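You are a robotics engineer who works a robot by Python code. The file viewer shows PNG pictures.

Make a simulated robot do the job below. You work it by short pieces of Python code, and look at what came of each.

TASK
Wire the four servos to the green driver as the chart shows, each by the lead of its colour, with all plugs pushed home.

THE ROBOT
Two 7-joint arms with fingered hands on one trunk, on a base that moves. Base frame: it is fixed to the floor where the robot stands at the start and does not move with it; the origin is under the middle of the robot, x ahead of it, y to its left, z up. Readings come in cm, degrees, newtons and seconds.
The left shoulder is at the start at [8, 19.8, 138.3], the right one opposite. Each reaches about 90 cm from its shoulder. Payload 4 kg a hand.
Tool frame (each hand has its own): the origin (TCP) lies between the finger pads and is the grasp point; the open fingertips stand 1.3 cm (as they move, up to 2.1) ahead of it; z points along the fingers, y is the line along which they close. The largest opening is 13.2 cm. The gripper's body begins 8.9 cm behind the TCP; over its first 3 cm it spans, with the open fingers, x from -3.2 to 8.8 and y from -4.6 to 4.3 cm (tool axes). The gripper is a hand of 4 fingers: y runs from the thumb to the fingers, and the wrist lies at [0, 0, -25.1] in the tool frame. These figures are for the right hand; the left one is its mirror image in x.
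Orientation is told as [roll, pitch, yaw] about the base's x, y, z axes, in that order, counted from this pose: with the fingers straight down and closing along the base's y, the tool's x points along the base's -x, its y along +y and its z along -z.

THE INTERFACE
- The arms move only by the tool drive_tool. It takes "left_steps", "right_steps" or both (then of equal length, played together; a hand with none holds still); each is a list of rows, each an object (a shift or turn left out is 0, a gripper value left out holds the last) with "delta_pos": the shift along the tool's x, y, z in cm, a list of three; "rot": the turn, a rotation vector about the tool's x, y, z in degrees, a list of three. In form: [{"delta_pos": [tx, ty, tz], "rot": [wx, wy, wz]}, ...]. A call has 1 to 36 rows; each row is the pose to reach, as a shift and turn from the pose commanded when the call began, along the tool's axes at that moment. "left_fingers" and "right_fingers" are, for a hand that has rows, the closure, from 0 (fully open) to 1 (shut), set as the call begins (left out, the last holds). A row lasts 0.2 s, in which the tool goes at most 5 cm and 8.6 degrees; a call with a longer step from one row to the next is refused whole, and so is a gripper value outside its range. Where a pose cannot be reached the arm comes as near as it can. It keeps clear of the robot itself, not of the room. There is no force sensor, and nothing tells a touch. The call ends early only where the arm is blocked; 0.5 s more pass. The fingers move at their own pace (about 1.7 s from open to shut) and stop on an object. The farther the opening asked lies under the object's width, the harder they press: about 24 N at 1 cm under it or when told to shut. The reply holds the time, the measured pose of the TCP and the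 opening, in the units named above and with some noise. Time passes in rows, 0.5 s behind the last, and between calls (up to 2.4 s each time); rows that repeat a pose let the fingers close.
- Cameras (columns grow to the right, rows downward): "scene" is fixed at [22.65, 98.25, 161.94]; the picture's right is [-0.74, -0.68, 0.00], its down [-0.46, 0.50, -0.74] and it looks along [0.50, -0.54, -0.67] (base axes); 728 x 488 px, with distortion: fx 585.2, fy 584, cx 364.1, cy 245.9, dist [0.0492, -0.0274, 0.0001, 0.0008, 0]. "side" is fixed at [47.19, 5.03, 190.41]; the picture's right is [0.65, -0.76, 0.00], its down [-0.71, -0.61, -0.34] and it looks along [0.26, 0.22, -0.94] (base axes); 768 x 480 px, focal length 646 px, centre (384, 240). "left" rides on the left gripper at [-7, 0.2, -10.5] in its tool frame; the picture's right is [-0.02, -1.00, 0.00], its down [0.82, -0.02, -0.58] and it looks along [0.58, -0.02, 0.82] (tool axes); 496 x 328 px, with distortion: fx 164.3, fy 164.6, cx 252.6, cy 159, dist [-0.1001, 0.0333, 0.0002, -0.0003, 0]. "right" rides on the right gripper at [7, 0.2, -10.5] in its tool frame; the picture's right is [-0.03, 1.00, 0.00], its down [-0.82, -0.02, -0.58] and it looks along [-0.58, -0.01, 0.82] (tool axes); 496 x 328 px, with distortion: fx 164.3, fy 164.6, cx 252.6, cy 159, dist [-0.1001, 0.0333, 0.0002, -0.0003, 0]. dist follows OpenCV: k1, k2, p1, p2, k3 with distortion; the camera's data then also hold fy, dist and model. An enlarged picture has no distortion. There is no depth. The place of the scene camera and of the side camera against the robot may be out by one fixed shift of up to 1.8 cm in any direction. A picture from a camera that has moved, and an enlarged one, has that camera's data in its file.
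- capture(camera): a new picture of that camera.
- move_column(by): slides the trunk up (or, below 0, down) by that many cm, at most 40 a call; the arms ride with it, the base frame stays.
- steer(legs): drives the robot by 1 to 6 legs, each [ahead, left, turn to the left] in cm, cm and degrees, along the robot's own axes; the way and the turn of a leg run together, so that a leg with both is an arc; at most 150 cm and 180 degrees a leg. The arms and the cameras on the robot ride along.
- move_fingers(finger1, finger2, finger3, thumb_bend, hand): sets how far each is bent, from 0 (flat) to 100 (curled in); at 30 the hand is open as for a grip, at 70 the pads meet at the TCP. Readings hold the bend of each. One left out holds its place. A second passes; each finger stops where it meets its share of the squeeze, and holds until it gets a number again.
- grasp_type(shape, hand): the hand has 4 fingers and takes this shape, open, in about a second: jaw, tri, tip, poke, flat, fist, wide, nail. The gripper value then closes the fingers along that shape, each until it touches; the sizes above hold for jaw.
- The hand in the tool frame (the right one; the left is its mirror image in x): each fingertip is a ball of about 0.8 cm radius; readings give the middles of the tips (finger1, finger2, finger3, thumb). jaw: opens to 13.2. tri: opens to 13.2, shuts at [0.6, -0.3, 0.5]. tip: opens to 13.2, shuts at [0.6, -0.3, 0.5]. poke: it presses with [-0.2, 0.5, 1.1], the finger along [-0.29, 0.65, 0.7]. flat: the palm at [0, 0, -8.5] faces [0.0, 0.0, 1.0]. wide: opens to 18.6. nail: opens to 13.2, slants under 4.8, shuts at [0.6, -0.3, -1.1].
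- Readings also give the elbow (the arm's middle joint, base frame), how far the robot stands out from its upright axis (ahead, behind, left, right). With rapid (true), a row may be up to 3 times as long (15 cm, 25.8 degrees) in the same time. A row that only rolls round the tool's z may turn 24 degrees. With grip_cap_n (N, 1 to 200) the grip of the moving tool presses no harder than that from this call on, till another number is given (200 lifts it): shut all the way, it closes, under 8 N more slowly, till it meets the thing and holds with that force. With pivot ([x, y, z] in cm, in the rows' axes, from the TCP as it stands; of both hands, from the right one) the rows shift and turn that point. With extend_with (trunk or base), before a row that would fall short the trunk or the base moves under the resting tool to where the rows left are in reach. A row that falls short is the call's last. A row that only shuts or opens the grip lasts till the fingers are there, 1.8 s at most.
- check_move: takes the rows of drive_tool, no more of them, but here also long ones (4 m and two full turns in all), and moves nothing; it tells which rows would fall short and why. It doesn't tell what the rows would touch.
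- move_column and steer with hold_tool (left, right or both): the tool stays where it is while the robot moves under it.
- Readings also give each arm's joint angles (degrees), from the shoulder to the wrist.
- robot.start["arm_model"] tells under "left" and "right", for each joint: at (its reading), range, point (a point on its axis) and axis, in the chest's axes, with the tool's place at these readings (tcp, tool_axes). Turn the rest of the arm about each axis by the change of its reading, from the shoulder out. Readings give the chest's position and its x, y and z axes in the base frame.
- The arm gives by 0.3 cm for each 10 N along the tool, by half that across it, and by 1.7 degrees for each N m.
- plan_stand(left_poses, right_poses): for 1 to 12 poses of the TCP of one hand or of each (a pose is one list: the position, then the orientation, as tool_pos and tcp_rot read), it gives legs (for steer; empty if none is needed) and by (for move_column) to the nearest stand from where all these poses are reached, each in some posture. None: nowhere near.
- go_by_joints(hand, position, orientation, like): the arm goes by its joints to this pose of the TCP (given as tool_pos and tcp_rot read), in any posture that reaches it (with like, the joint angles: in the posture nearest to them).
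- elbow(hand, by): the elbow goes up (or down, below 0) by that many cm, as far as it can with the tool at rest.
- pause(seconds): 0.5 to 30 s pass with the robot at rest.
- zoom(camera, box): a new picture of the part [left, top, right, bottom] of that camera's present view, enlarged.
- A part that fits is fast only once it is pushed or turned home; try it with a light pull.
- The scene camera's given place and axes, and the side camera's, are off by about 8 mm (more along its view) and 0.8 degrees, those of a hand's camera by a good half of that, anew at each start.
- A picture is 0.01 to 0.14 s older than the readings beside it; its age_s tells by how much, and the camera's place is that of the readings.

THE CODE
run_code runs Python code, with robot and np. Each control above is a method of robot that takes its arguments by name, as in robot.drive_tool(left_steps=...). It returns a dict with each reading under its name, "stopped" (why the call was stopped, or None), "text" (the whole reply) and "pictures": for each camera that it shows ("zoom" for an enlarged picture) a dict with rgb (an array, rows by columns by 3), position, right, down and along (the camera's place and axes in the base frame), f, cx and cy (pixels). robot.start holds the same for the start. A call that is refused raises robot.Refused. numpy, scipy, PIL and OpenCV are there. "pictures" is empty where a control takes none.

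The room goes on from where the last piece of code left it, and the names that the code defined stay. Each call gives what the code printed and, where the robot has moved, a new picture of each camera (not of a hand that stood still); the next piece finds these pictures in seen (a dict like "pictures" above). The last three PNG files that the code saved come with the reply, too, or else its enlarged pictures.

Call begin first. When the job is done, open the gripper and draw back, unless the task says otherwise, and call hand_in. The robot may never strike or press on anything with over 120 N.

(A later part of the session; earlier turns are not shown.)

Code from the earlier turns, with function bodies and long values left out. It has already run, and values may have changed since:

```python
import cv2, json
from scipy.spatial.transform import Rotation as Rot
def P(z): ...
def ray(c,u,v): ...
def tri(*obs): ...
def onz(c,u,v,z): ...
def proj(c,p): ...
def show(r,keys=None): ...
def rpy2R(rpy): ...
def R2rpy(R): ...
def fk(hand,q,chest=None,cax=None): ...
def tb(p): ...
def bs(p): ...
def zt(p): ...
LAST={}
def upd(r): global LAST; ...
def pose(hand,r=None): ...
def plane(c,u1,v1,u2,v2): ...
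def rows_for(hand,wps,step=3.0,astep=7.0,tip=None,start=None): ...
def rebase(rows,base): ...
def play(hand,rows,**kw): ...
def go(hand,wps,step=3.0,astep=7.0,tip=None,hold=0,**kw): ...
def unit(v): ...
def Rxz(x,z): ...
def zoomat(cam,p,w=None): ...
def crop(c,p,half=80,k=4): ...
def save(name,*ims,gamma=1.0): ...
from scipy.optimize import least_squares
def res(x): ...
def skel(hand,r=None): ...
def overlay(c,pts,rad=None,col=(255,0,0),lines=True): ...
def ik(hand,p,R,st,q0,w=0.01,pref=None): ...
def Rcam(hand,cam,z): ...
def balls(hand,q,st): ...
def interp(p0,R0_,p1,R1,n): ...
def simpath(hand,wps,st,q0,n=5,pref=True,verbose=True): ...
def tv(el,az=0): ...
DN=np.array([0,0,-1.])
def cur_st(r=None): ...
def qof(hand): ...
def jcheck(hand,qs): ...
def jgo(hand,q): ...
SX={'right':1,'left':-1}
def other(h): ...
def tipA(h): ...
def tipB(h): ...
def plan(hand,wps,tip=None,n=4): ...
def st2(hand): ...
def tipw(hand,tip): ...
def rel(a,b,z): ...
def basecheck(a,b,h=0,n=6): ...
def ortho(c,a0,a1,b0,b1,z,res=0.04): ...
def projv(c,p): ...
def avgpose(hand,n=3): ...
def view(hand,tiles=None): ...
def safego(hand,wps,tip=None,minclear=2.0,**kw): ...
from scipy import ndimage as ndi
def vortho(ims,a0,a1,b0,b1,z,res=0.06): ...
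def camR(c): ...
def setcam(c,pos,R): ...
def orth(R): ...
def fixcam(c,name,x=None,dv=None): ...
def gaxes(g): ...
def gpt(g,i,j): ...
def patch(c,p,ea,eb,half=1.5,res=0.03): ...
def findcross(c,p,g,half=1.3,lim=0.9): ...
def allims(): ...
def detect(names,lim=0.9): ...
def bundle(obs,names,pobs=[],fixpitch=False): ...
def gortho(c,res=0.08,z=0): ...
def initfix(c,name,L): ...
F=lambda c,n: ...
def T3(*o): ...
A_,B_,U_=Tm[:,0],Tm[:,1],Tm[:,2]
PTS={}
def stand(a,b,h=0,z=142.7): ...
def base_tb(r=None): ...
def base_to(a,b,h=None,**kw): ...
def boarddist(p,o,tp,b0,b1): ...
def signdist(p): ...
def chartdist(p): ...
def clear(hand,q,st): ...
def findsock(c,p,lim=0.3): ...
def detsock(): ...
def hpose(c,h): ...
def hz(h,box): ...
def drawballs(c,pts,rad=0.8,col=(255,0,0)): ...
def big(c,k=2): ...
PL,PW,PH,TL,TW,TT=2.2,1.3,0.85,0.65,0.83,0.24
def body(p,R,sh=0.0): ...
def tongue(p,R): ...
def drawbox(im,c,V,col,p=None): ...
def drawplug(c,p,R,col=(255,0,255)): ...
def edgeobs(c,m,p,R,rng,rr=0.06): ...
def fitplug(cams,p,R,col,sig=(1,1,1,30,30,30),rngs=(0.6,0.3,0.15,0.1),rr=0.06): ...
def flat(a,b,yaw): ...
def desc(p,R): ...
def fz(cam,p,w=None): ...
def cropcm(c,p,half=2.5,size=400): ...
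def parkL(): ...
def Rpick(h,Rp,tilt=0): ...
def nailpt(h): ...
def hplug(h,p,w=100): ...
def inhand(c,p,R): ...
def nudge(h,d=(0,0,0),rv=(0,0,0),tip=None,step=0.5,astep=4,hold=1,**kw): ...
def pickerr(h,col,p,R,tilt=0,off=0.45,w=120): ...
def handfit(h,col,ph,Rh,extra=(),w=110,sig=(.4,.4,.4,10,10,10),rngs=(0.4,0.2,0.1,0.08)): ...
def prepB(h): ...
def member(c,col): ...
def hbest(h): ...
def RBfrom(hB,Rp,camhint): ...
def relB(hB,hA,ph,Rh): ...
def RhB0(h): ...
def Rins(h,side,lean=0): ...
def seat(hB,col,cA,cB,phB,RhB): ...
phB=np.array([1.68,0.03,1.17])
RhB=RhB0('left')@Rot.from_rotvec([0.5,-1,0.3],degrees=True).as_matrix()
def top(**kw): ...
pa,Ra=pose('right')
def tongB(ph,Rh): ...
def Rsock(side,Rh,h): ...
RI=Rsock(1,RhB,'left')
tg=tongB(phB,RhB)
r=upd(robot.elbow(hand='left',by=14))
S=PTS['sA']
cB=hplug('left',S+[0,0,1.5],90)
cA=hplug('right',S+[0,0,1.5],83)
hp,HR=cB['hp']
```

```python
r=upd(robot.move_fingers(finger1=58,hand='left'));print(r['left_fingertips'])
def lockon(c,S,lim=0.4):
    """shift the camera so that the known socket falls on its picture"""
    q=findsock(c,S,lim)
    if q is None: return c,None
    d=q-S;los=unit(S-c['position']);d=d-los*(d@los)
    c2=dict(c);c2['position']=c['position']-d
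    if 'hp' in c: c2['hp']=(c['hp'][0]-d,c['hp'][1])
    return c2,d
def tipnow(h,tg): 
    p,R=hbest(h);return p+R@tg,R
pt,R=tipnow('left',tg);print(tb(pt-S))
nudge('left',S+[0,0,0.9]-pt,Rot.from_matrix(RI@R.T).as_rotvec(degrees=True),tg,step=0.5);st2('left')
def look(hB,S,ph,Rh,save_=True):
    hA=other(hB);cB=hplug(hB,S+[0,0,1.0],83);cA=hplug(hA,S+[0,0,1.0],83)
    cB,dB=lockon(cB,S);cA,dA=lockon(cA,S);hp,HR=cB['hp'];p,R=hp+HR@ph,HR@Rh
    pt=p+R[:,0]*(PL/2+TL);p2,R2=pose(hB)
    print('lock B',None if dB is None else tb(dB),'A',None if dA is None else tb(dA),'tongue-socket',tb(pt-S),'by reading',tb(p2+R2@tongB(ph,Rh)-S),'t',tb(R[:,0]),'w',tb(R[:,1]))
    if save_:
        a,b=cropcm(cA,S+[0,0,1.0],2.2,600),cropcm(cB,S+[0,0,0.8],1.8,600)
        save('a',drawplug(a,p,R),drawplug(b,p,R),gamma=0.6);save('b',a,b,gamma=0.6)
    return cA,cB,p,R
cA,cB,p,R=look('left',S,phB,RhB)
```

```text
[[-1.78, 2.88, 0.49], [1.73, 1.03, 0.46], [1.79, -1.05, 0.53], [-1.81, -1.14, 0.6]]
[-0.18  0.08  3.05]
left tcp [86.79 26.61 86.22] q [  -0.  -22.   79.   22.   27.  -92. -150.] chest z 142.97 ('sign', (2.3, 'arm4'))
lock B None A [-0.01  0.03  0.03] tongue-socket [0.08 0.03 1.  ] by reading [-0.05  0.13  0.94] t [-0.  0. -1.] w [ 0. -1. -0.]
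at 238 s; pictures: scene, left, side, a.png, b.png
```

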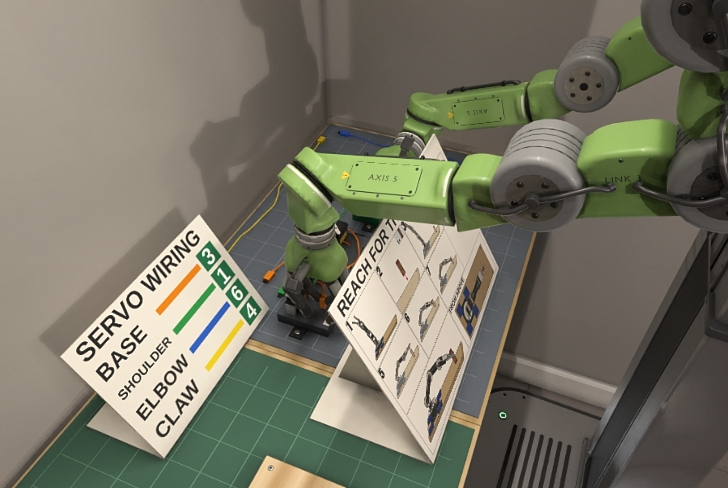

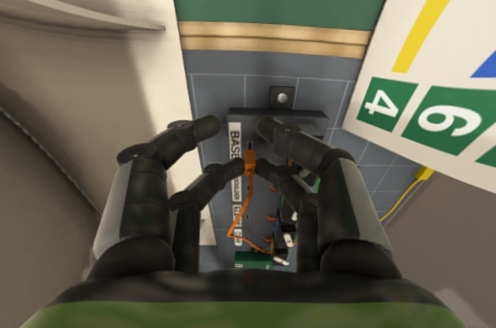

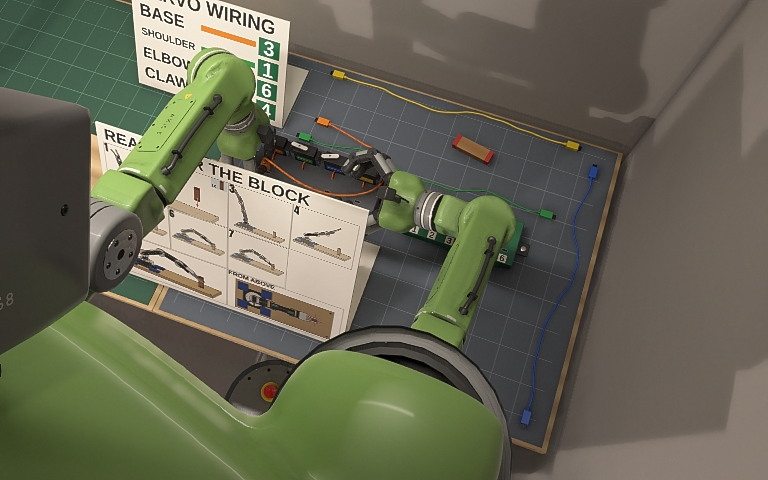

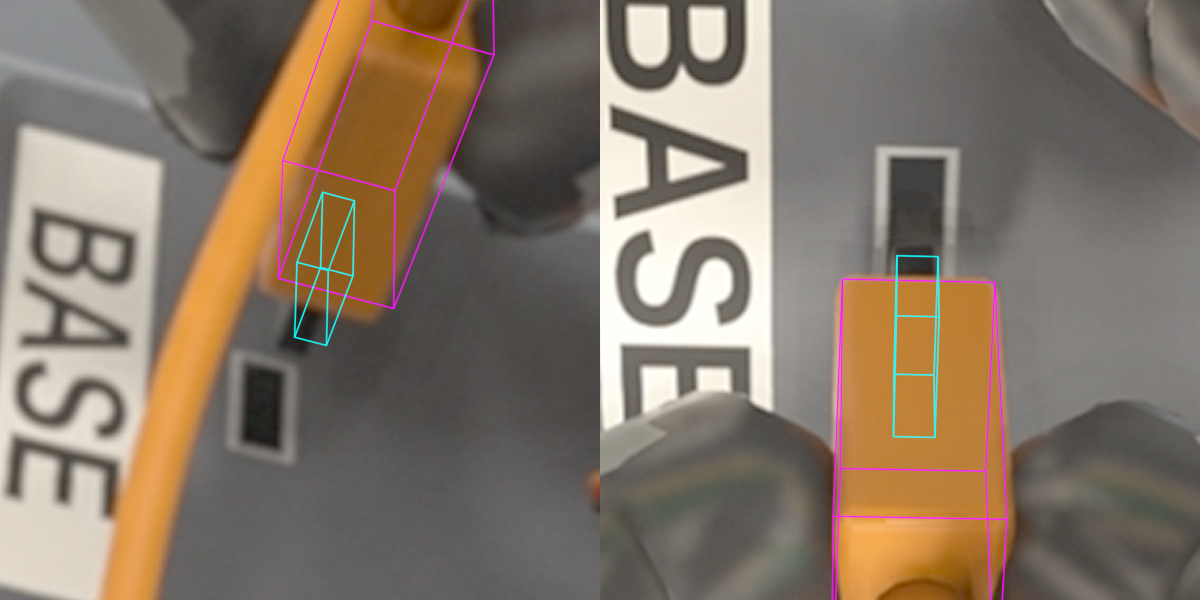

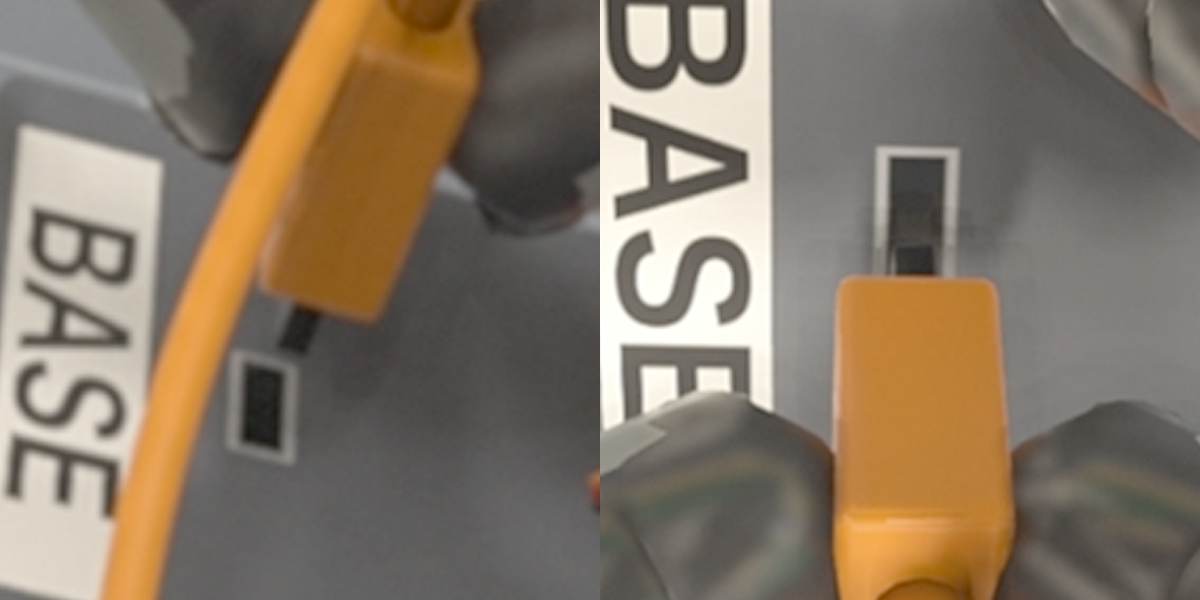

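```python
SA_,SB_=0.205,0.505   # half sizes of the middle of the socket's rim
def lock2(c,S,p,R,lim=0.35):
    gr=cv2.GaussianBlur(c['rgb'].astype(np.float32).min(-1),(0,0),0.5)
    pts=[];nn=[]
    for s in (-1,1):
        for b in np.linspace(-0.42,0.42,13): pts.append((s*SA_,b));nn.append((s,0))
        for a in np.linspace(-0.13,0.13,9): pts.append((a,s*SB_));nn.append((0,s))
    pts=np.array(pts);nn=np.array(nn,float);E=np.array([A_,B_])
    P3=S+pts@E;N3=nn@E
    if p is not None:
        uv=projv(c,P3);hull=[cv2.convexHull(projv(c,V).astype(np.float32)) for V in (body(p,R,-0.08),tongue(p,R))]
        ok=np.array([all(cv2.pointPolygonTest(h,(float(u),float(v)),False)<0 for h in hull) for u,v in uv])
        P3,N3,nn=P3[ok],N3[ok],nn[ok]
    if len(P3)<6: return c,None
    sm=lambda Q:(lambda uv:ndi.map_coordinates(gr,[uv[:,1],uv[:,0]],order=1,mode='nearest'))(projv(c,Q))
    def score(d):
        Q=P3+np.array(d)@E;m=sm(Q);o=sm(Q+0.1*N3);i=sm(Q-0.1*N3)
        return np.clip(np.minimum(m-o,(m-i)*1.0+8)+0.3*(m-(o+i)/2),-10,200).mean()
    g=np.arange(-lim,lim+1e-6,0.025);sc_=np.array([[score((a,b)) for b in g] for a in g]);i,j=np.unravel_index(sc_.argmax(),sc_.shape)
    def sc2(d):
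        Q=P3+np.array(d)@E;return (sm(Q)-0.5*(sm(Q+0.09*N3)+sm(Q-0.09*N3))).mean()
    g2=np.arange(-0.04,0.0401,0.005);s2=np.array([[sc2((g[i]+a,g[j]+b)) for b in g2] for a in g2]);i2,j2=np.unravel_index(s2.argmax(),s2.shape)
    d=np.array([g[i]+g2[i2],g[j]+g2[j2]])@E;los=unit(S-c['position']);d=d-los*(d@los)
    c2=dict(c);c2['position']=c['position']-d
    if 'hp' in c: c2['hp']=(c['hp'][0]-d,c['hp'][1])
    return c2,(len(P3),round(float(sc_.max()),1),tb(d).round(2).tolist())
def drawsock(c,S):
    im=np.ascontiguousarray(c['rgb'].copy());uv=projv(c,np.array([S+a*SA_*A_+b*SB_*B_ for a,b in[(1,1),(1,-1),(-1,-1),(-1,1)]]))
    cv2.polylines(im,[np.round(uv*16).astype(np.int32)],True,(255,0,0),1,cv2.LINE_AA,4);d=dict(c);d['rgb']=im;return d
def measure(hB,S,ph,Rh,col,cams=None,show=True,second=None):
    if cams is None:
        cB=hplug(hB,S+[0,0,1.0],83);cA=fz(second,S+[0,0,1.0]) if second else hplug(other(hB),S+[0,0,1.0],83)
    else: cA,cB=cams
    hp,HR=cB['hp'];cB,iB=lock2(cB,S,hp+HR@ph,HR@Rh);hp,HR=cB['hp']
    pB_,RB_,fB=fitplug([cB],hp+HR@ph,HR@Rh,col,sig=(.03,.15,.15,1,1.5,0.5),rngs=(0.15,0.08))
    cA,iA=lock2(cA,S,pB_,RB_)
    pA_,RA_,fA=fitplug([cA],pB_,RB_,col,sig=(.2,.05,.2,0.5,1.5,0.5),rngs=(0.3,0.15,0.08))
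    tB=pB_+RB_[:,0]*(PL/2+TL);tA=pA_+RA_[:,0]*(PL/2+TL)
    q,e=tri((cB,*proj(cB,tB)),(cA,*proj(cA,tA)));p2,R2=pose(hB)
    print('B',iB,fB,'A',iA,fA);print('  offset',tb(q-S),'gap',e,'| B alone',tb(tB-S),'reading',tb(p2+R2@tongB(ph,Rh)-S),'t',tb(RB_[:,0]),'w',tb(RB_[:,1]),'seat',inhand(cB,pB_,RB_)[0])
    if show:
        a,b=cropcm(cA,S+[0,0,0.9],2.0,450),cropcm(cB,S+[0,0,0.6],1.5,450)
        save('a',a,drawsock(drawplug(a,pA_,RA_),S),b,drawsock(drawplug(b,pB_,RB_),S),gamma=0.6)
    return q-S,(cA,cB),RB_
off,cams,Rw=measure('left',S,phB,RhB,'orange',(cA,cB))
```

```text
B (27, 85.1, [0.08, 0.06, -0.03]) [(32, 0.01)] A (44, 31.5, [-0.0, 0.0, 0.0]) [(31, 0.021)]
  offset [-0.07 -0.07  0.87] gap [0.07, 0.07] | B alone [-0.    0.02  1.04] reading [-0.05  0.13  0.94] t [-0.01  0.   -1.  ] w [-0. -1. -0.] seat [1.63 0.02 1.17]
at 238 s; pictures: a.png
```

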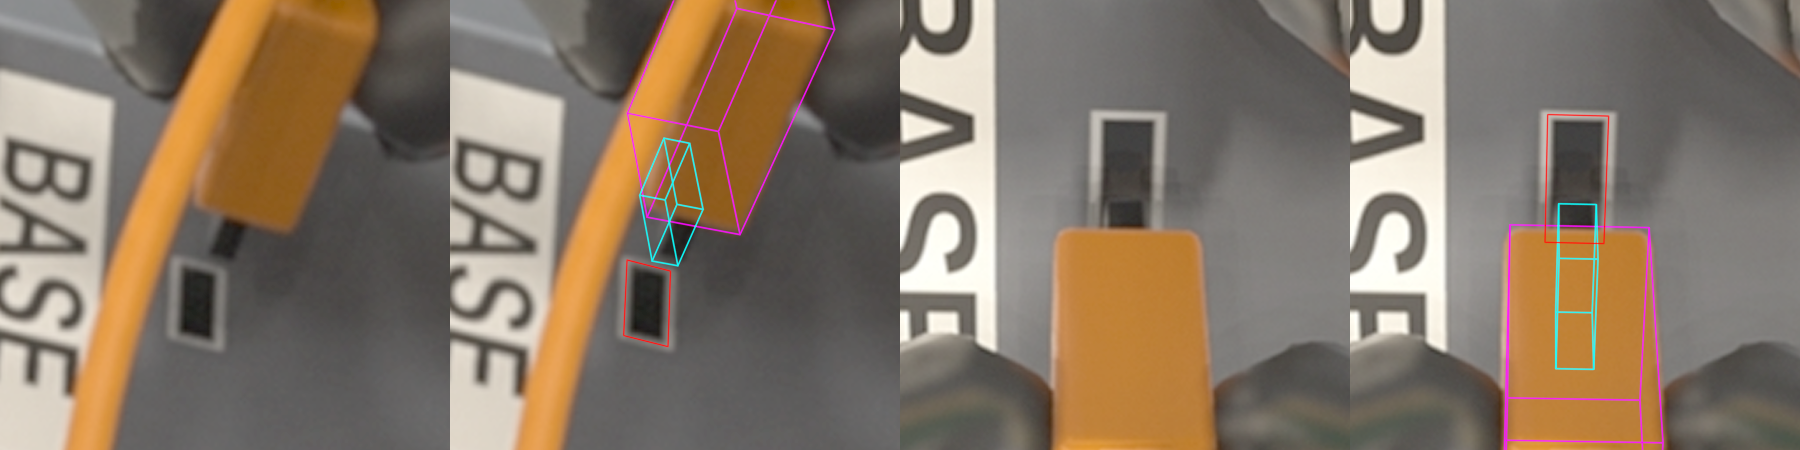

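```python
def fitplug(cams,p,R,col,sig=(1,1,1,30,30,30),rngs=(0.6,0.3,0.15,0.1),rr=0.06):
    ms=[member(c,col) for c in cams];p0,R0p=np.array(p,float),R.copy();x=np.zeros(6);sig=np.array(sig,float)
    pr=lambda x:(p0+R0p@x[:3],R0p@Rot.from_rotvec(x[3:],degrees=True).as_matrix())
    for rng in rngs:
        ob=[edgeobs(c,m,*pr(x),rng,rr) for c,m in zip(cams,ms)]
        def f(y,split=False):
            p,R=pr(y*sig);e=[]
            for c,o in zip(cams,ob):
                if not o: e.append(np.zeros(0));continue
                S=np.array([k[0] for k in o]);Q=np.array([k[1] for k in o]);N=np.array([k[2] for k in o]);sc_=o[0][3]
                e.append((((projv(c,p+(S*(np.array([PL,PW,PH])/2-rr))@R.T)-Q)*N).sum(1)/sc_+rr)/0.03)
            if split: return e
            e=np.concatenate(e)
            e=np.sign(e)*np.sqrt(2*(np.sqrt(1+e*e)-1) if rng>0.35 else np.log1p(e*e))
            return np.concatenate([0.6*e,y])
        s=least_squares(f,x/sig);x=s.x*sig
    info=[(len(e),round(float(np.median(np.abs(e)))*0.03,3) if len(e) else None) for e in f(s.x,True)]
    return (*pr(x),info)
off,cams,Rw=measure('left',S,phB,RhB,'orange',(cA,cB))
```

```text
B (27, 85.1, [0.08, 0.06, -0.03]) [(32, 0.009)] A (44, 31.5, [-0.0, 0.0, 0.0]) [(19, 0.009)]
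  offset [ 0.01 -0.07  0.89] gap [0.0, 0.0] | B alone [0.   0.02 1.04] reading [-0.05  0.13  0.94] t [-0.01  0.   -1.  ] w [-0. -1. -0.] seat [1.64 0.02 1.17]
at 238 s; pictures: a.png
```

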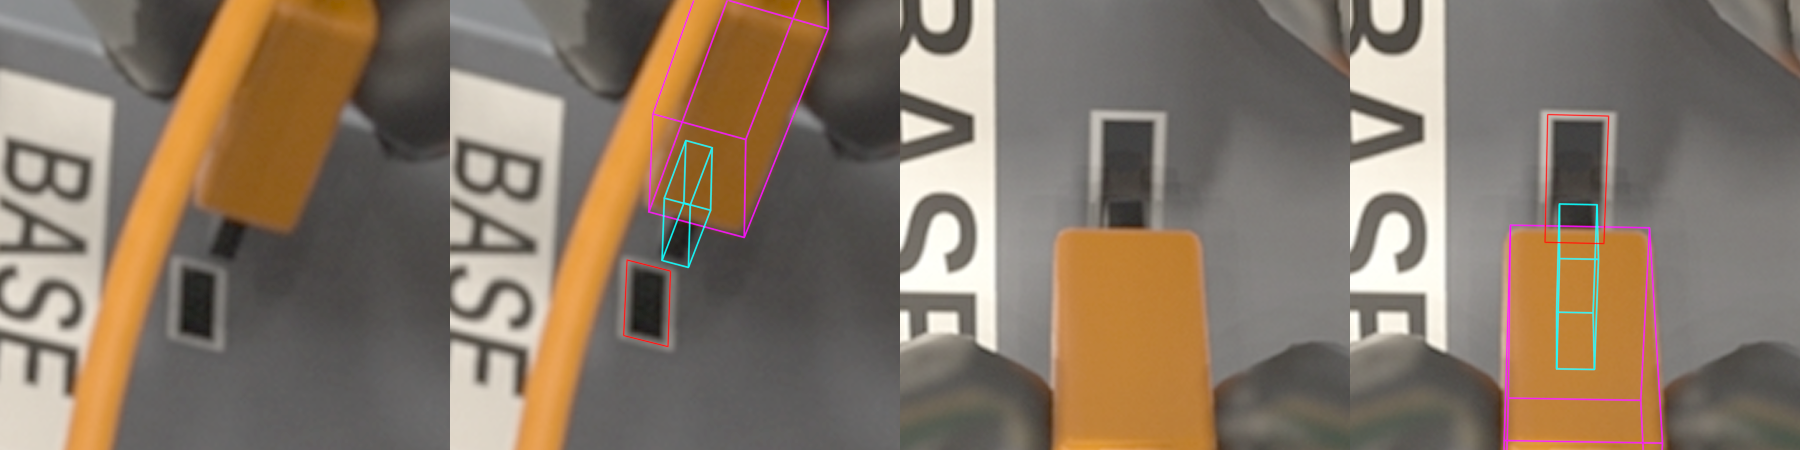

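```python
TT=0.21
r=upd(robot.elbow(hand='left',by=6));st2('left')
off,cams,Rw=measure('left',S,phB,RhB,'orange',show=False)
nudge('left',np.array([0,0,0.35])-off,step=0.25,hold=2);st2('left')
off,cams,Rw=measure('left',S,phB,RhB,'orange')
print(LAST['left_fingertips'])
```

```text
left tcp [86.76 26.61 86.21] q [   0.  -21.   89.    3.   24.  -83. -154.] chest z 143.18 ('sign', (3.2, 'arm4'))
B (30, 74.4, [0.2, 0.0, -0.0]) [(32, 0.009)] A (44, 29.2, [-0.01, 0.03, 0.03]) [(19, 0.007)]
  offset [-0.01 -0.08  0.89] gap [0.0, 0.0] | B alone [-0.01 -0.04  0.94] reading [-0.08  0.11  0.94] t [-0.01 -0.01 -1.  ] w [-0.   -1.    0.01] seat [1.63 0.02 1.17]
left tcp [86.83 26.62 85.65] q [   0.  -22.   87.    7.   24.  -85. -154.] chest z 142.84 ('sign', (2.6, 'arm4'))
B (15, 83.6, [0.13, 0.06, -0.04]) [(32, 0.01)] A (40, 23.0, [-0.01, 0.03, 0.03]) [(19, 0.006)]
  offset [0.04 0.02 0.35] gap [0.01, 0.01] | B alone [0.03 0.14 0.53] reading [-0.01  0.12  0.38] t [-0.   -0.01 -1.  ] w [-0.   -1.    0.01] seat [1.63 0.02 1.17]
[[-1.78, 2.88, 0.49], [1.73, 1.03, 0.46], [1.79, -1.05, 0.53], [-1.8, -1.08, 0.57]]
at 240 s; pictures: scene, left, side, a.png
```

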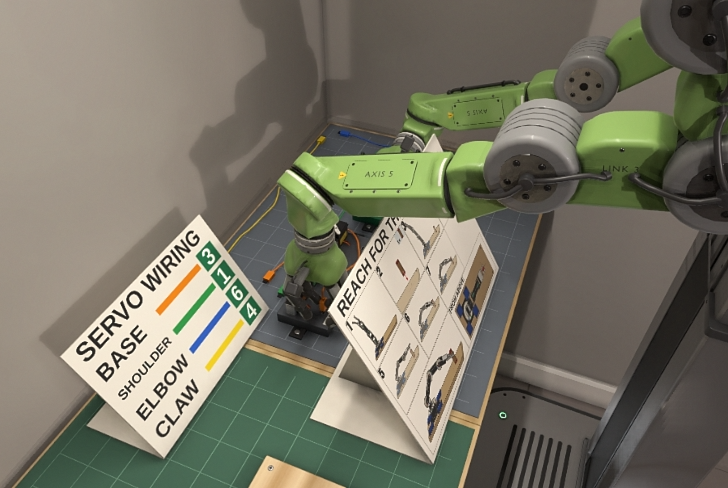

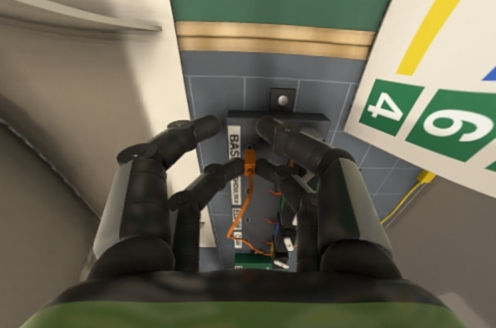

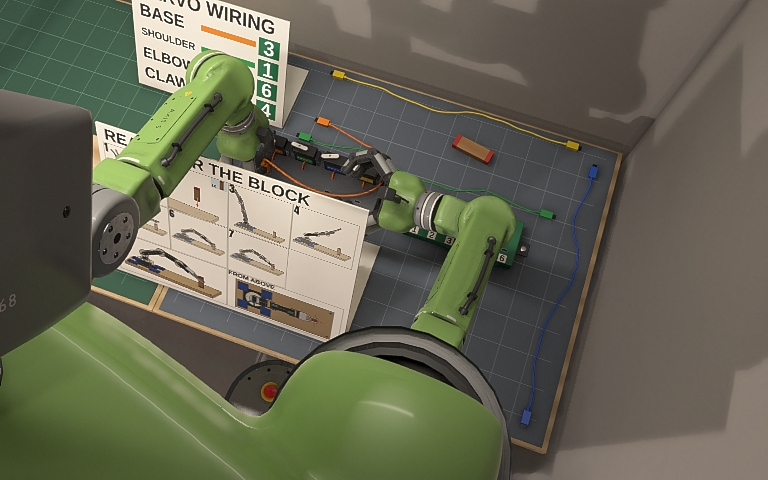

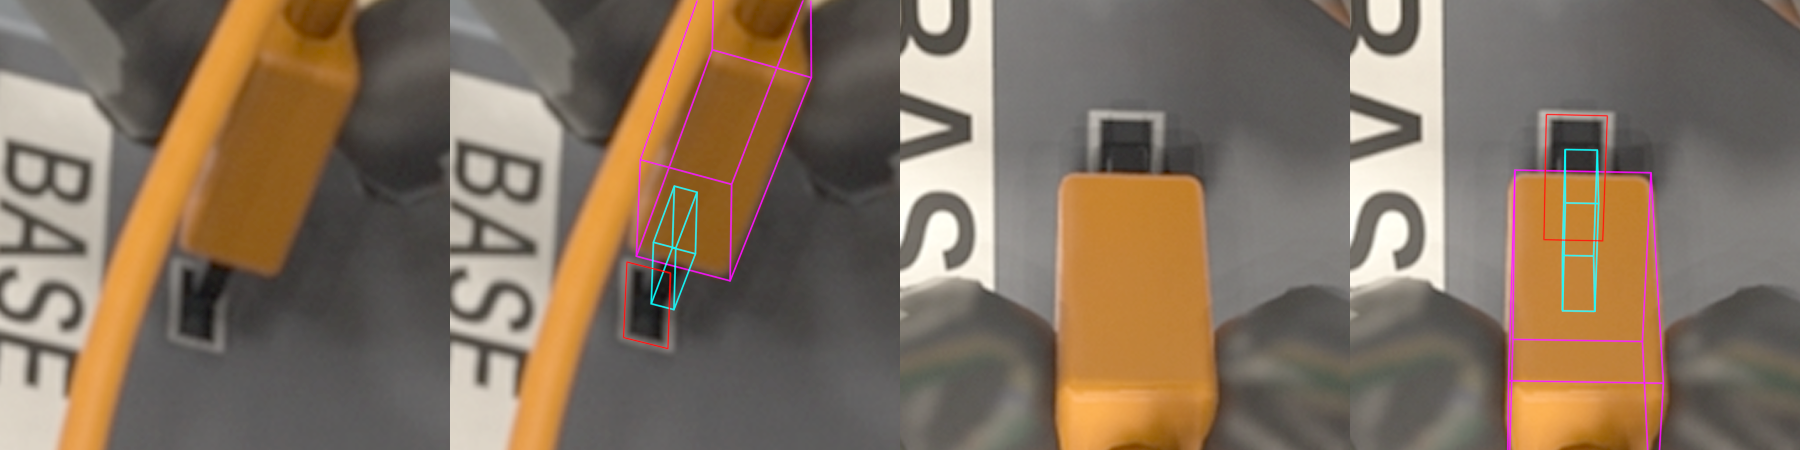

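```python
def track(hB,S,ph,Rh,col,cref,show=True,second=None,z0=None):
    """depth from the resting camera, whose lock on the socket is kept from cref"""
    cB=hplug(hB,S+[0,0,1.0],83);cA=fz(second,S+[0,0,1.0]) if second else hplug(other(hB),S+[0,0,1.0],83)
    cA=setcam(cA,cref['position'],camR(cref));hp,HR=cB['hp']
    pB_,RB_,fB=fitplug([cB],hp+HR@ph,HR@Rh,col,sig=(.15,.03,.15,1,2,0.5),rngs=(0.25,0.15,0.08))
    p0=pB_.copy();p0[:2]=(S-RB_[:,0]*(PL/2+TL))[:2]
    if z0 is not None: p0[2]=S[2]+z0+PL/2+TL
    pA_,RA_,fA=fitplug([cA],p0,RB_,col,sig=(.4,.005,.1,0.5,2,0.5),rngs=(0.35,0.15,0.08))
    tA=pA_+RA_[:,0]*(PL/2+TL);p2,R2=pose(hB);sp,sR=inhand(cB,pB_,RB_)
    print('  tongue by A',tb(tA-S),fA,'| reading',tb(p2+R2@tongB(ph,Rh)-S),'seat',sp,Rot.from_matrix(Rh.T@sR).as_rotvec(degrees=True),fB,'tips',LAST[hB+'_fingertips'][1:3])
    if show:
        a,b=cropcm(cA,S+[0,0,0.9],2.0,450),cropcm(cB,S+[0,0,0.6],2.0,450)
        save('a',a,drawsock(drawplug(a,pA_,RA_),S),b,drawplug(b,pB_,RB_),gamma=0.6)
    return tA-S,cA,cB
cref=cams[0]
nudge('left',bs([-0.02,-0.01,-0.55]),step=0.15,hold=2)
o,cA,cB=track('left',S,phB,RhB,'orange',cref)
```

```text
tongue by A [0.03 0.   0.1 ] [(23, 0.014)] | reading [ 0.05  0.09 -0.11] seat [1.68 0.01 1.13] [ 0.06 -1.64  0.01] [(32, 0.007)] tips [[1.73, 1.03, 0.46], [1.79, -1.05, 0.53]]
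at 241 s; pictures: scene, left, side, a.png
```

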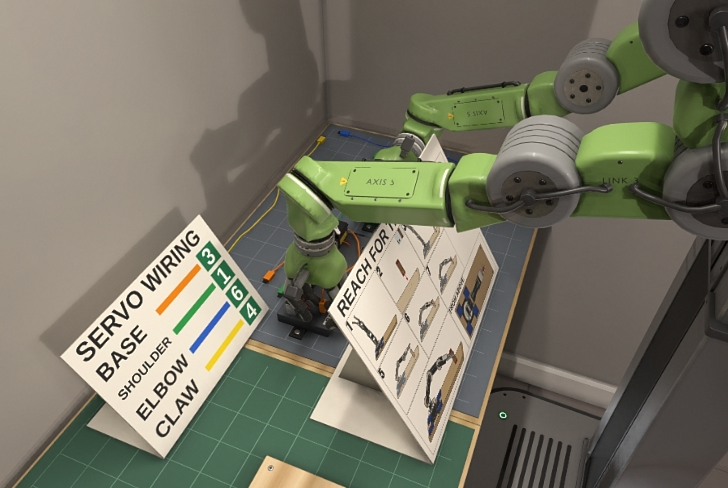

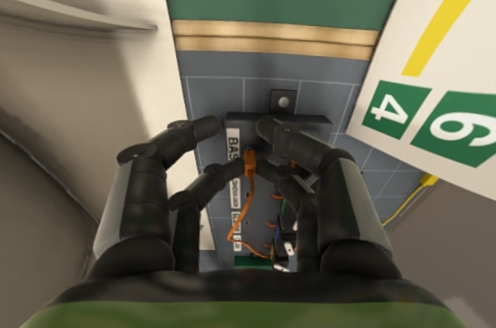

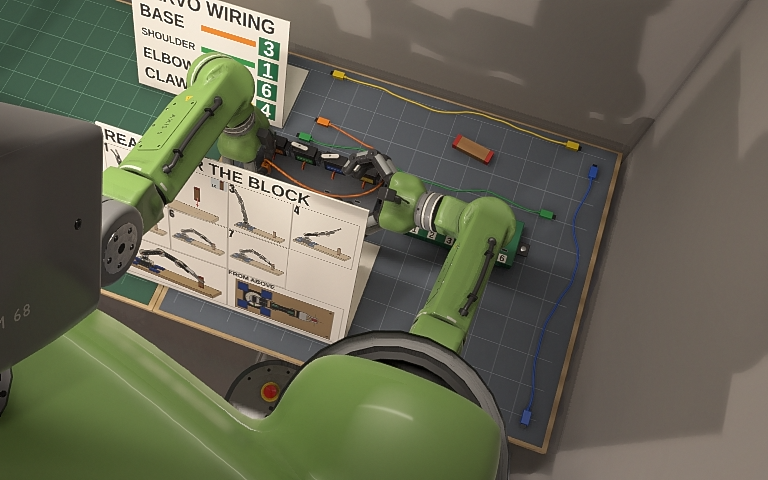

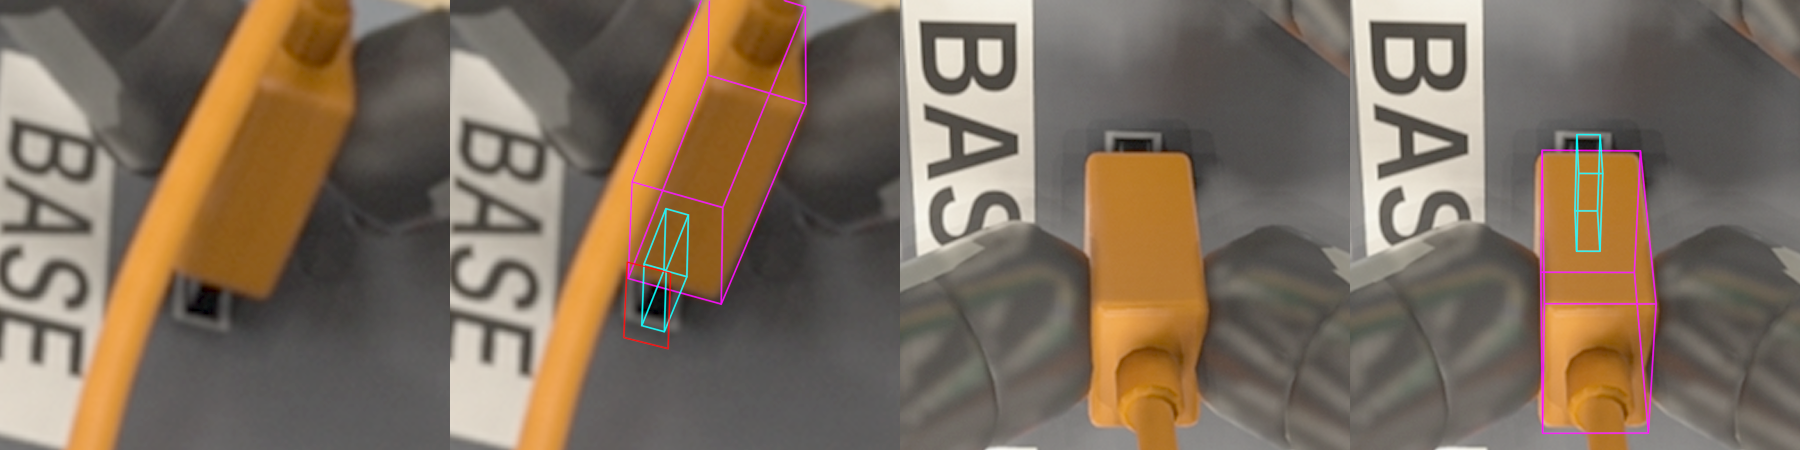

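```python
def lpatch(c,S,res=0.02,pad=0.0):
    aa=np.arange(-2.3-pad,-0.45+pad,res);bb=np.arange(-2.0-pad,2.0+pad,res)
    pts=S+aa[:,None,None]*A_+bb[None,:,None]*B_
    uv=projv(c,pts.reshape(-1,3)).reshape(len(aa),len(bb),2).astype(np.float32);H,W=c['rgb'].shape[:2]
    im=cv2.remap(c['rgb'],uv[...,0],uv[...,1],cv2.INTER_LINEAR).astype(np.float32)
    return im,(uv[...,0]>1)&(uv[...,0]<W-2)&(uv[...,1]>1)&(uv[...,1]<H-2)
def lock3(c,cref,S,pad=0.5,res=0.02):
    """lock picture c onto the earlier, locked picture cref by the label"""
    r_,mr=lpatch(cref,S);t_,mt=lpatch(c,S,pad=pad);n=int(round(pad/res))
    def prep(im,m):
        g=im.min(-1);hi=np.percentile(g[m],97);g=np.clip(g/hi,0,1)
        sat=(im.max(-1)-im.min(-1))/(im.max(-1)+10);bad=ndi.binary_dilation((sat>0.5)&(im.max(-1)>0.45*hi)&(im[...,1]<im.max(-1)),iterations=4)
        return g,m&~bad
    gr,mr=prep(r_,mr);gt,mt=prep(t_,mt);H,W=gr.shape
    gm=np.hypot(*np.gradient(ndi.gaussian_filter(gr,2)));w=mr&(gm>0.012)&ndi.binary_dilation(gr>0.7,iterations=5)
    I,J=np.where(w);v=gr[I,J]
    def cost(i,j):
        ok=mt[np.clip(I+i,0,gt.shape[0]-1),np.clip(J+j,0,gt.shape[1]-1)]
        d=np.abs(gt[np.clip(I+i,0,gt.shape[0]-1),np.clip(J+j,0,gt.shape[1]-1)]-v)
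        return np.minimum(d[ok],0.25).mean() if ok.sum()>200 else 1
    C=np.array([[cost(i,j) for j in range(2*n+1)] for i in range(2*n+1)]);i,j=np.unravel_index(C.argmin(),C.shape)
    d=(i-n)*res*A_+(j-n)*res*B_;los=unit(S-c['position']);d=d-los*(d@los)
    c2=dict(c);c2['position']=c['position']-d
    if 'hp' in c: c2['hp']=(c['hp'][0]-d,c['hp'][1])
    return c2,(round(float(C.min()),3),tb(d).round(2).tolist())
def track(hB,S,ph,Rh,col,crefs,show=True,second=None):
    cB=hplug(hB,S+[0,0,1.0],83);cA=fz(second,S+[0,0,1.0]) if second else hplug(other(hB),S+[0,0,1.0],83)
    cA,iA=lock3(cA,crefs[0],S);cB,iB=lock3(cB,crefs[1],S);hp,HR=cB['hp']
    pB_,RB_,fB=fitplug([cB],hp+HR@ph,HR@Rh,col,sig=(.15,.05,.15,1,3,0.5),rngs=(0.25,0.15,0.08))
    pA_,RA_,fA=fitplug([cA],pB_,RB_,col,sig=(.3,.05,.2,0.5,2,0.5),rngs=(0.35,0.15,0.08))
    tB=pB_+RB_[:,0]*(PL/2+TL);tA=pA_+RA_[:,0]*(PL/2+TL)
    q,e=tri((cB,*proj(cB,tB)),(cA,*proj(cA,tA)));p2,R2=pose(hB);sp,sR=inhand(cB,pB_,RB_)
    print('A',iA,fA,'B',iB,fB);print('  tongue',tb(q-S),e,'t',tb(RB_[:,0]),tb(RA_[:,0]),'| reading',tb(p2+R2@tongB(ph,Rh)-S),'seat',sp,'tips',LAST[hB+'_fingertips'][1:3])
    if show:
        a,b=cropcm(cA,S+[0,0,0.9],2.0,450),cropcm(cB,S+[0,0,0.6],2.0,450)
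        save('a',a,drawsock(drawplug(a,pA_,RA_),S),b,drawsock(drawplug(b,pB_,RB_),S),gamma=0.6)
    return q-S
o=track('left',S,phB,RhB,'orange',cams)
```

```text
A (0.051, [-0.1, 0.04, 0.02]) [(23, 0.013)] B (0.083, [0.06, 0.04, -0.03]) [(32, 0.007)]
  tongue [ 0.04  0.   -0.15] [0.01, 0.01] t [-0.03 -0.01 -1.  ] [-0.03 -0.01 -1.  ] | reading [ 0.05  0.09 -0.11] seat [1.68 0.01 1.13] tips [[1.73, 1.03, 0.46], [1.79, -1.05, 0.53]]
at 241 s; pictures: a.png
```

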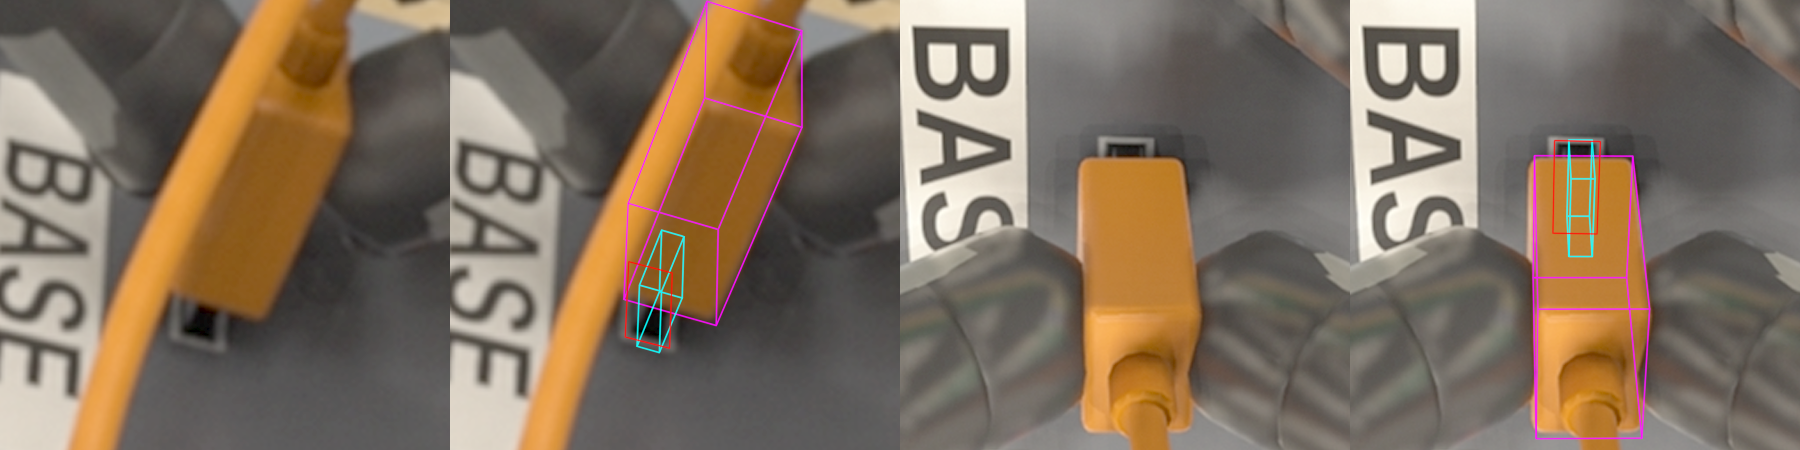

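```python
nudge('left',bs([-0.09,0,-0.35]),step=0.1,hold=2);st2('left')
o=track('left',S,phB,RhB,'orange',cams)
```

```text
left tcp [87.09 26.53 84.84] q [   0.  -22.   82.   16.   26.  -89. -152.] chest z 141.82 ('sign', (1.2, 'arm4'))
A (0.08, [-0.1, 0.04, 0.02]) [(21, 0.008)] B (0.084, [0.0, 0.0, 0.0]) [(32, 0.009)]
  tongue [ 0.04 -0.03 -0.33] [0.0, 0.0] t [-0.03 -0.01 -1.  ] [-0.04 -0.01 -1.  ] | reading [ 0.25  0.01 -0.42] seat [1.69 0.01 1.08] tips [[1.86, 0.94, 0.38], [1.79, -1.05, 0.53]]
at 243 s; pictures: scene, side, a.png
```

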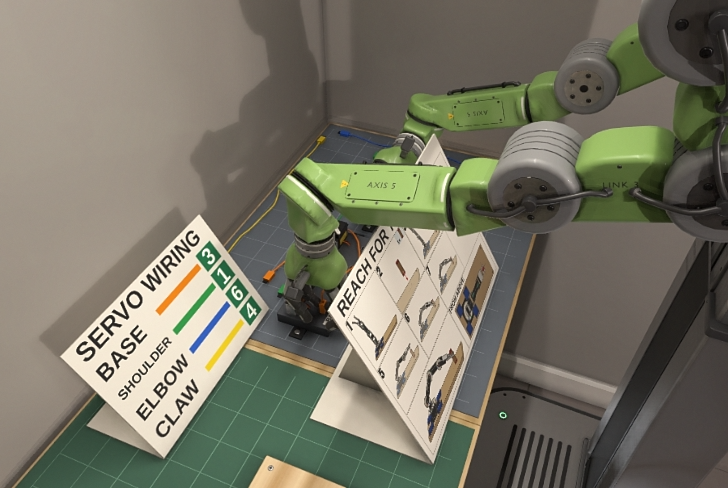

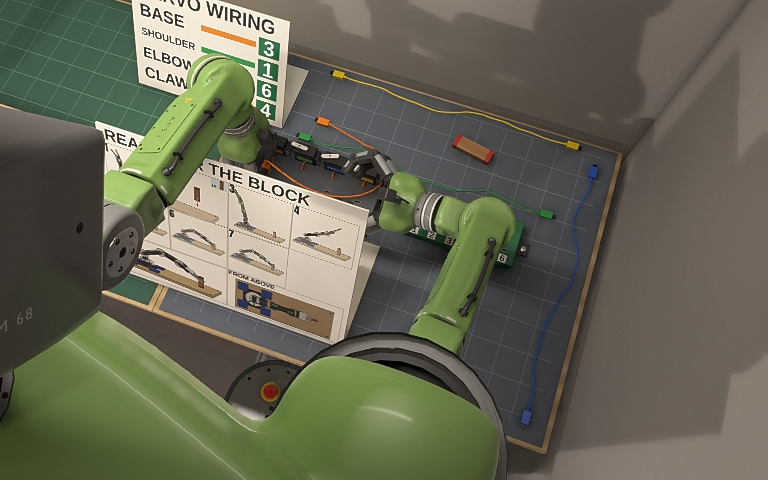

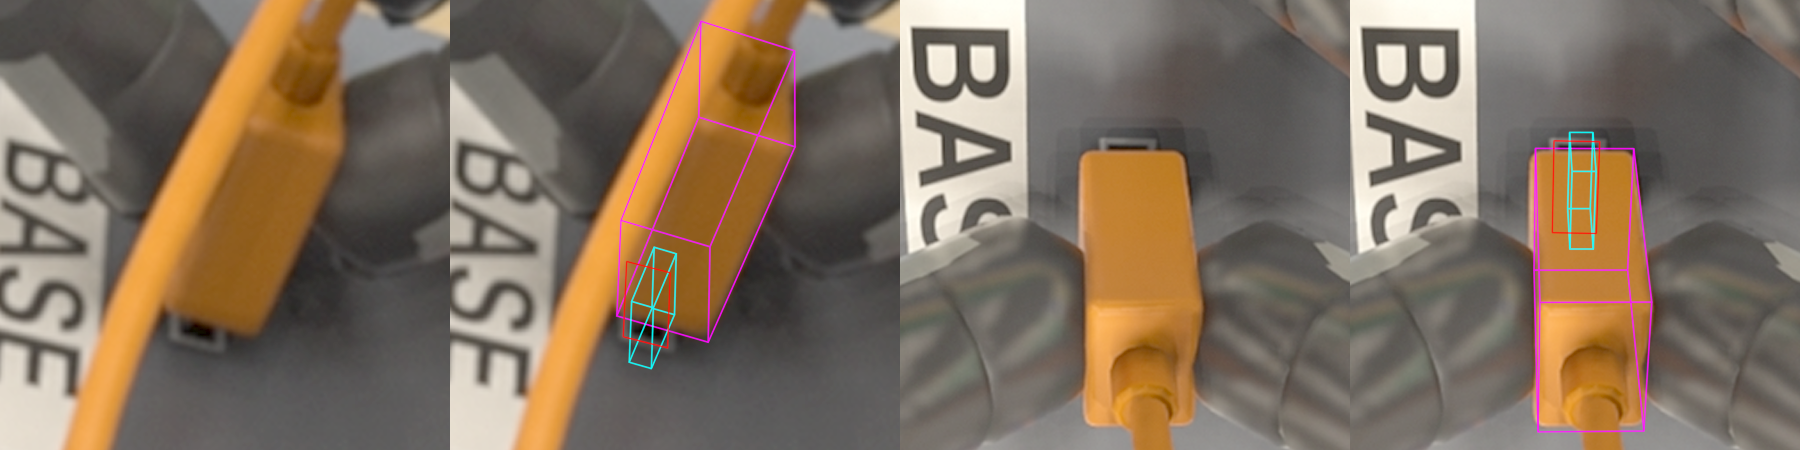

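```python
r=upd(robot.elbow(hand='left',by=4));st2('left')
nudge('left',bs([-0.08,0,-0.4]),step=0.1,hold=2);st2('left')
o=track('left',S,phB,RhB,'orange',cams)
```

```text
left tcp [87.07 26.55 84.8 ] q [   0.  -20.   85.    6.   24.  -82. -155.] chest z 142.94 ('sign', (2.0, 'arm4'))
left tcp [86.83 26.77 84.43] q [   0.  -22.   82.   14.   25.  -86. -153.] chest z 142.21 ('sign', (1.1, 'arm4'))
A (0.113, [-0.09, 0.04, 0.02]) [(22, 0.005)] B (0.117, [0.04, -0.03, 0.02]) [(32, 0.016)]
  tongue [ 0.02  0.01 -0.66] [0.01, 0.01] t [ 0.02 -0.01 -1.  ] [ 0.   -0.01 -1.  ] | reading [ 0.    0.26 -0.84] seat [1.69 0.05 1.03] tips [[1.87, 1.07, 0.49], [1.79, -0.91, 0.48]]
at 245 s; pictures: scene, left, side, a.png
```

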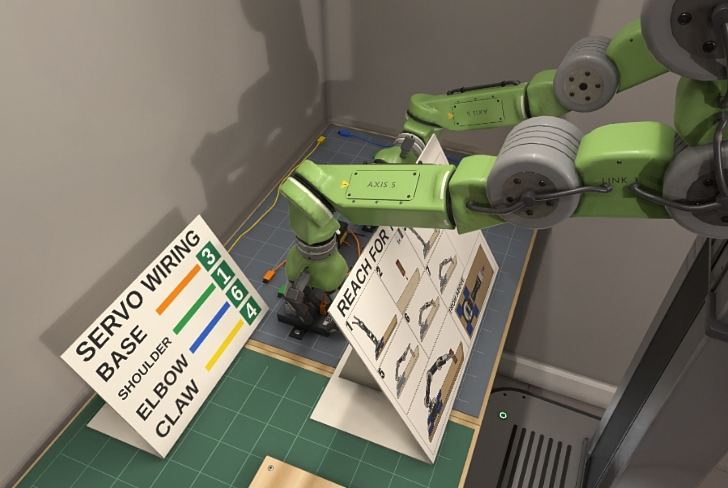

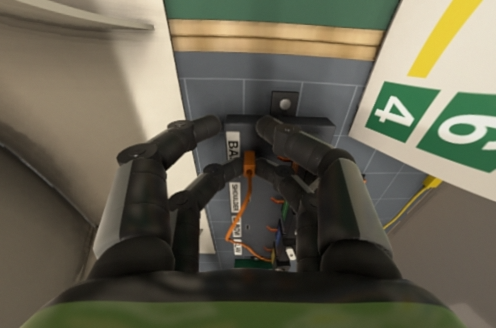

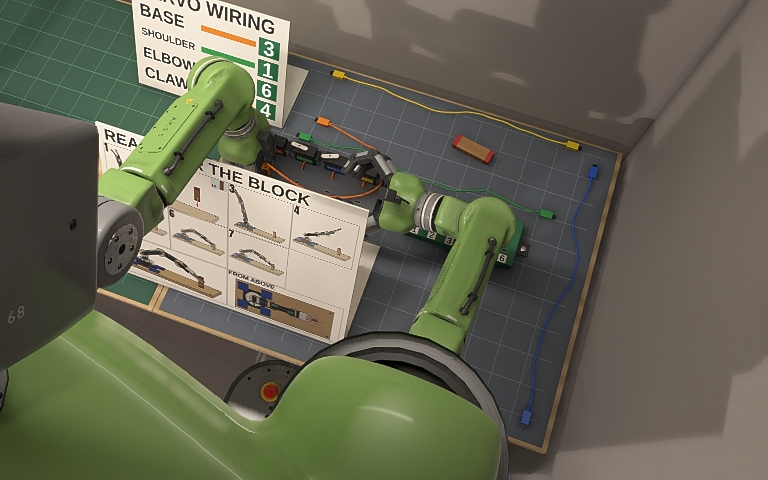

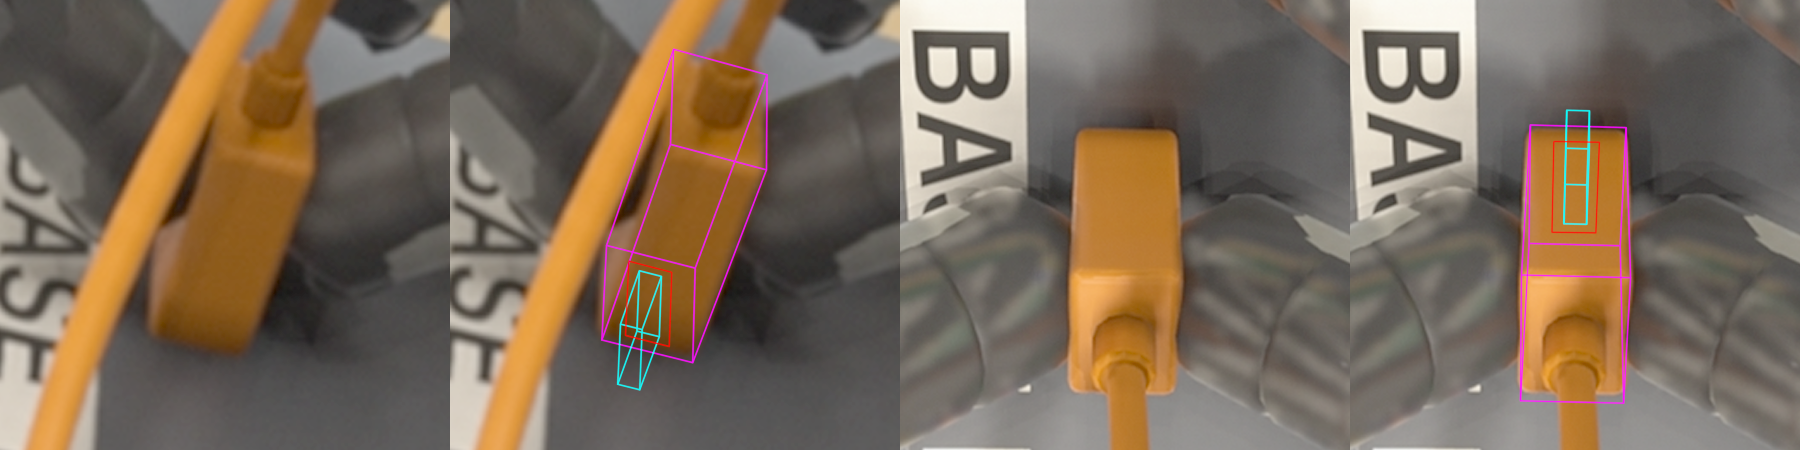

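```python
nudge('left',bs([0.02,-0.03,-0.15]),step=0.1,hold=2);st2('left')
o=track('left',S,phB,RhB,'orange',cams,show=False)
nudge('left',bs([0,0,0.62]),step=0.15,hold=2);st2('left')
o=track('left',S,phB,RhB,'orange',cams)
```

```text
left tcp [86.92 26.71 84.43] q [   0.  -22.   81.   16.   26.  -87. -152.] chest z 141.96 ('sign', (0.8, 'arm4'))
A (0.117, [-0.04, 0.09, 0.09]) [(23, 0.009)] B (0.122, [-0.02, -0.0, -0.0]) [(32, 0.02)]
  tongue [-0.   -0.02 -0.66] [0.0, 0.0] t [ 0.02 -0.01 -1.  ] [ 0.01 -0.01 -1.  ] | reading [ 0.12  0.2  -0.83] seat [1.68 0.05 1.03] tips [[1.87, 1.07, 0.49], [1.79, -0.91, 0.48]]
left tcp [86.79 26.64 84.54] q [   0.  -22.   82.   16.   26.  -88. -152.] chest z 141.97 ('sign', (1.0, 'arm4'))
A (0.1, [-0.03, 0.03, 0.03]) [(24, 0.012)] B (0.11, [0.12, -0.01, 0.01]) [(32, 0.018)]
  tongue [ 0.   -0.01 -0.66] [0.0, 0.0] t [ 0.02 -0.   -1.  ] [ 0.02 -0.   -1.  ] | reading [-0.05  0.14 -0.73] seat [ 1.67 -0.02  1.14] tips [[1.78, 0.98, 0.51], [1.8, -0.96, 0.49]]
at 248 s; pictures: scene, side, a.png
```

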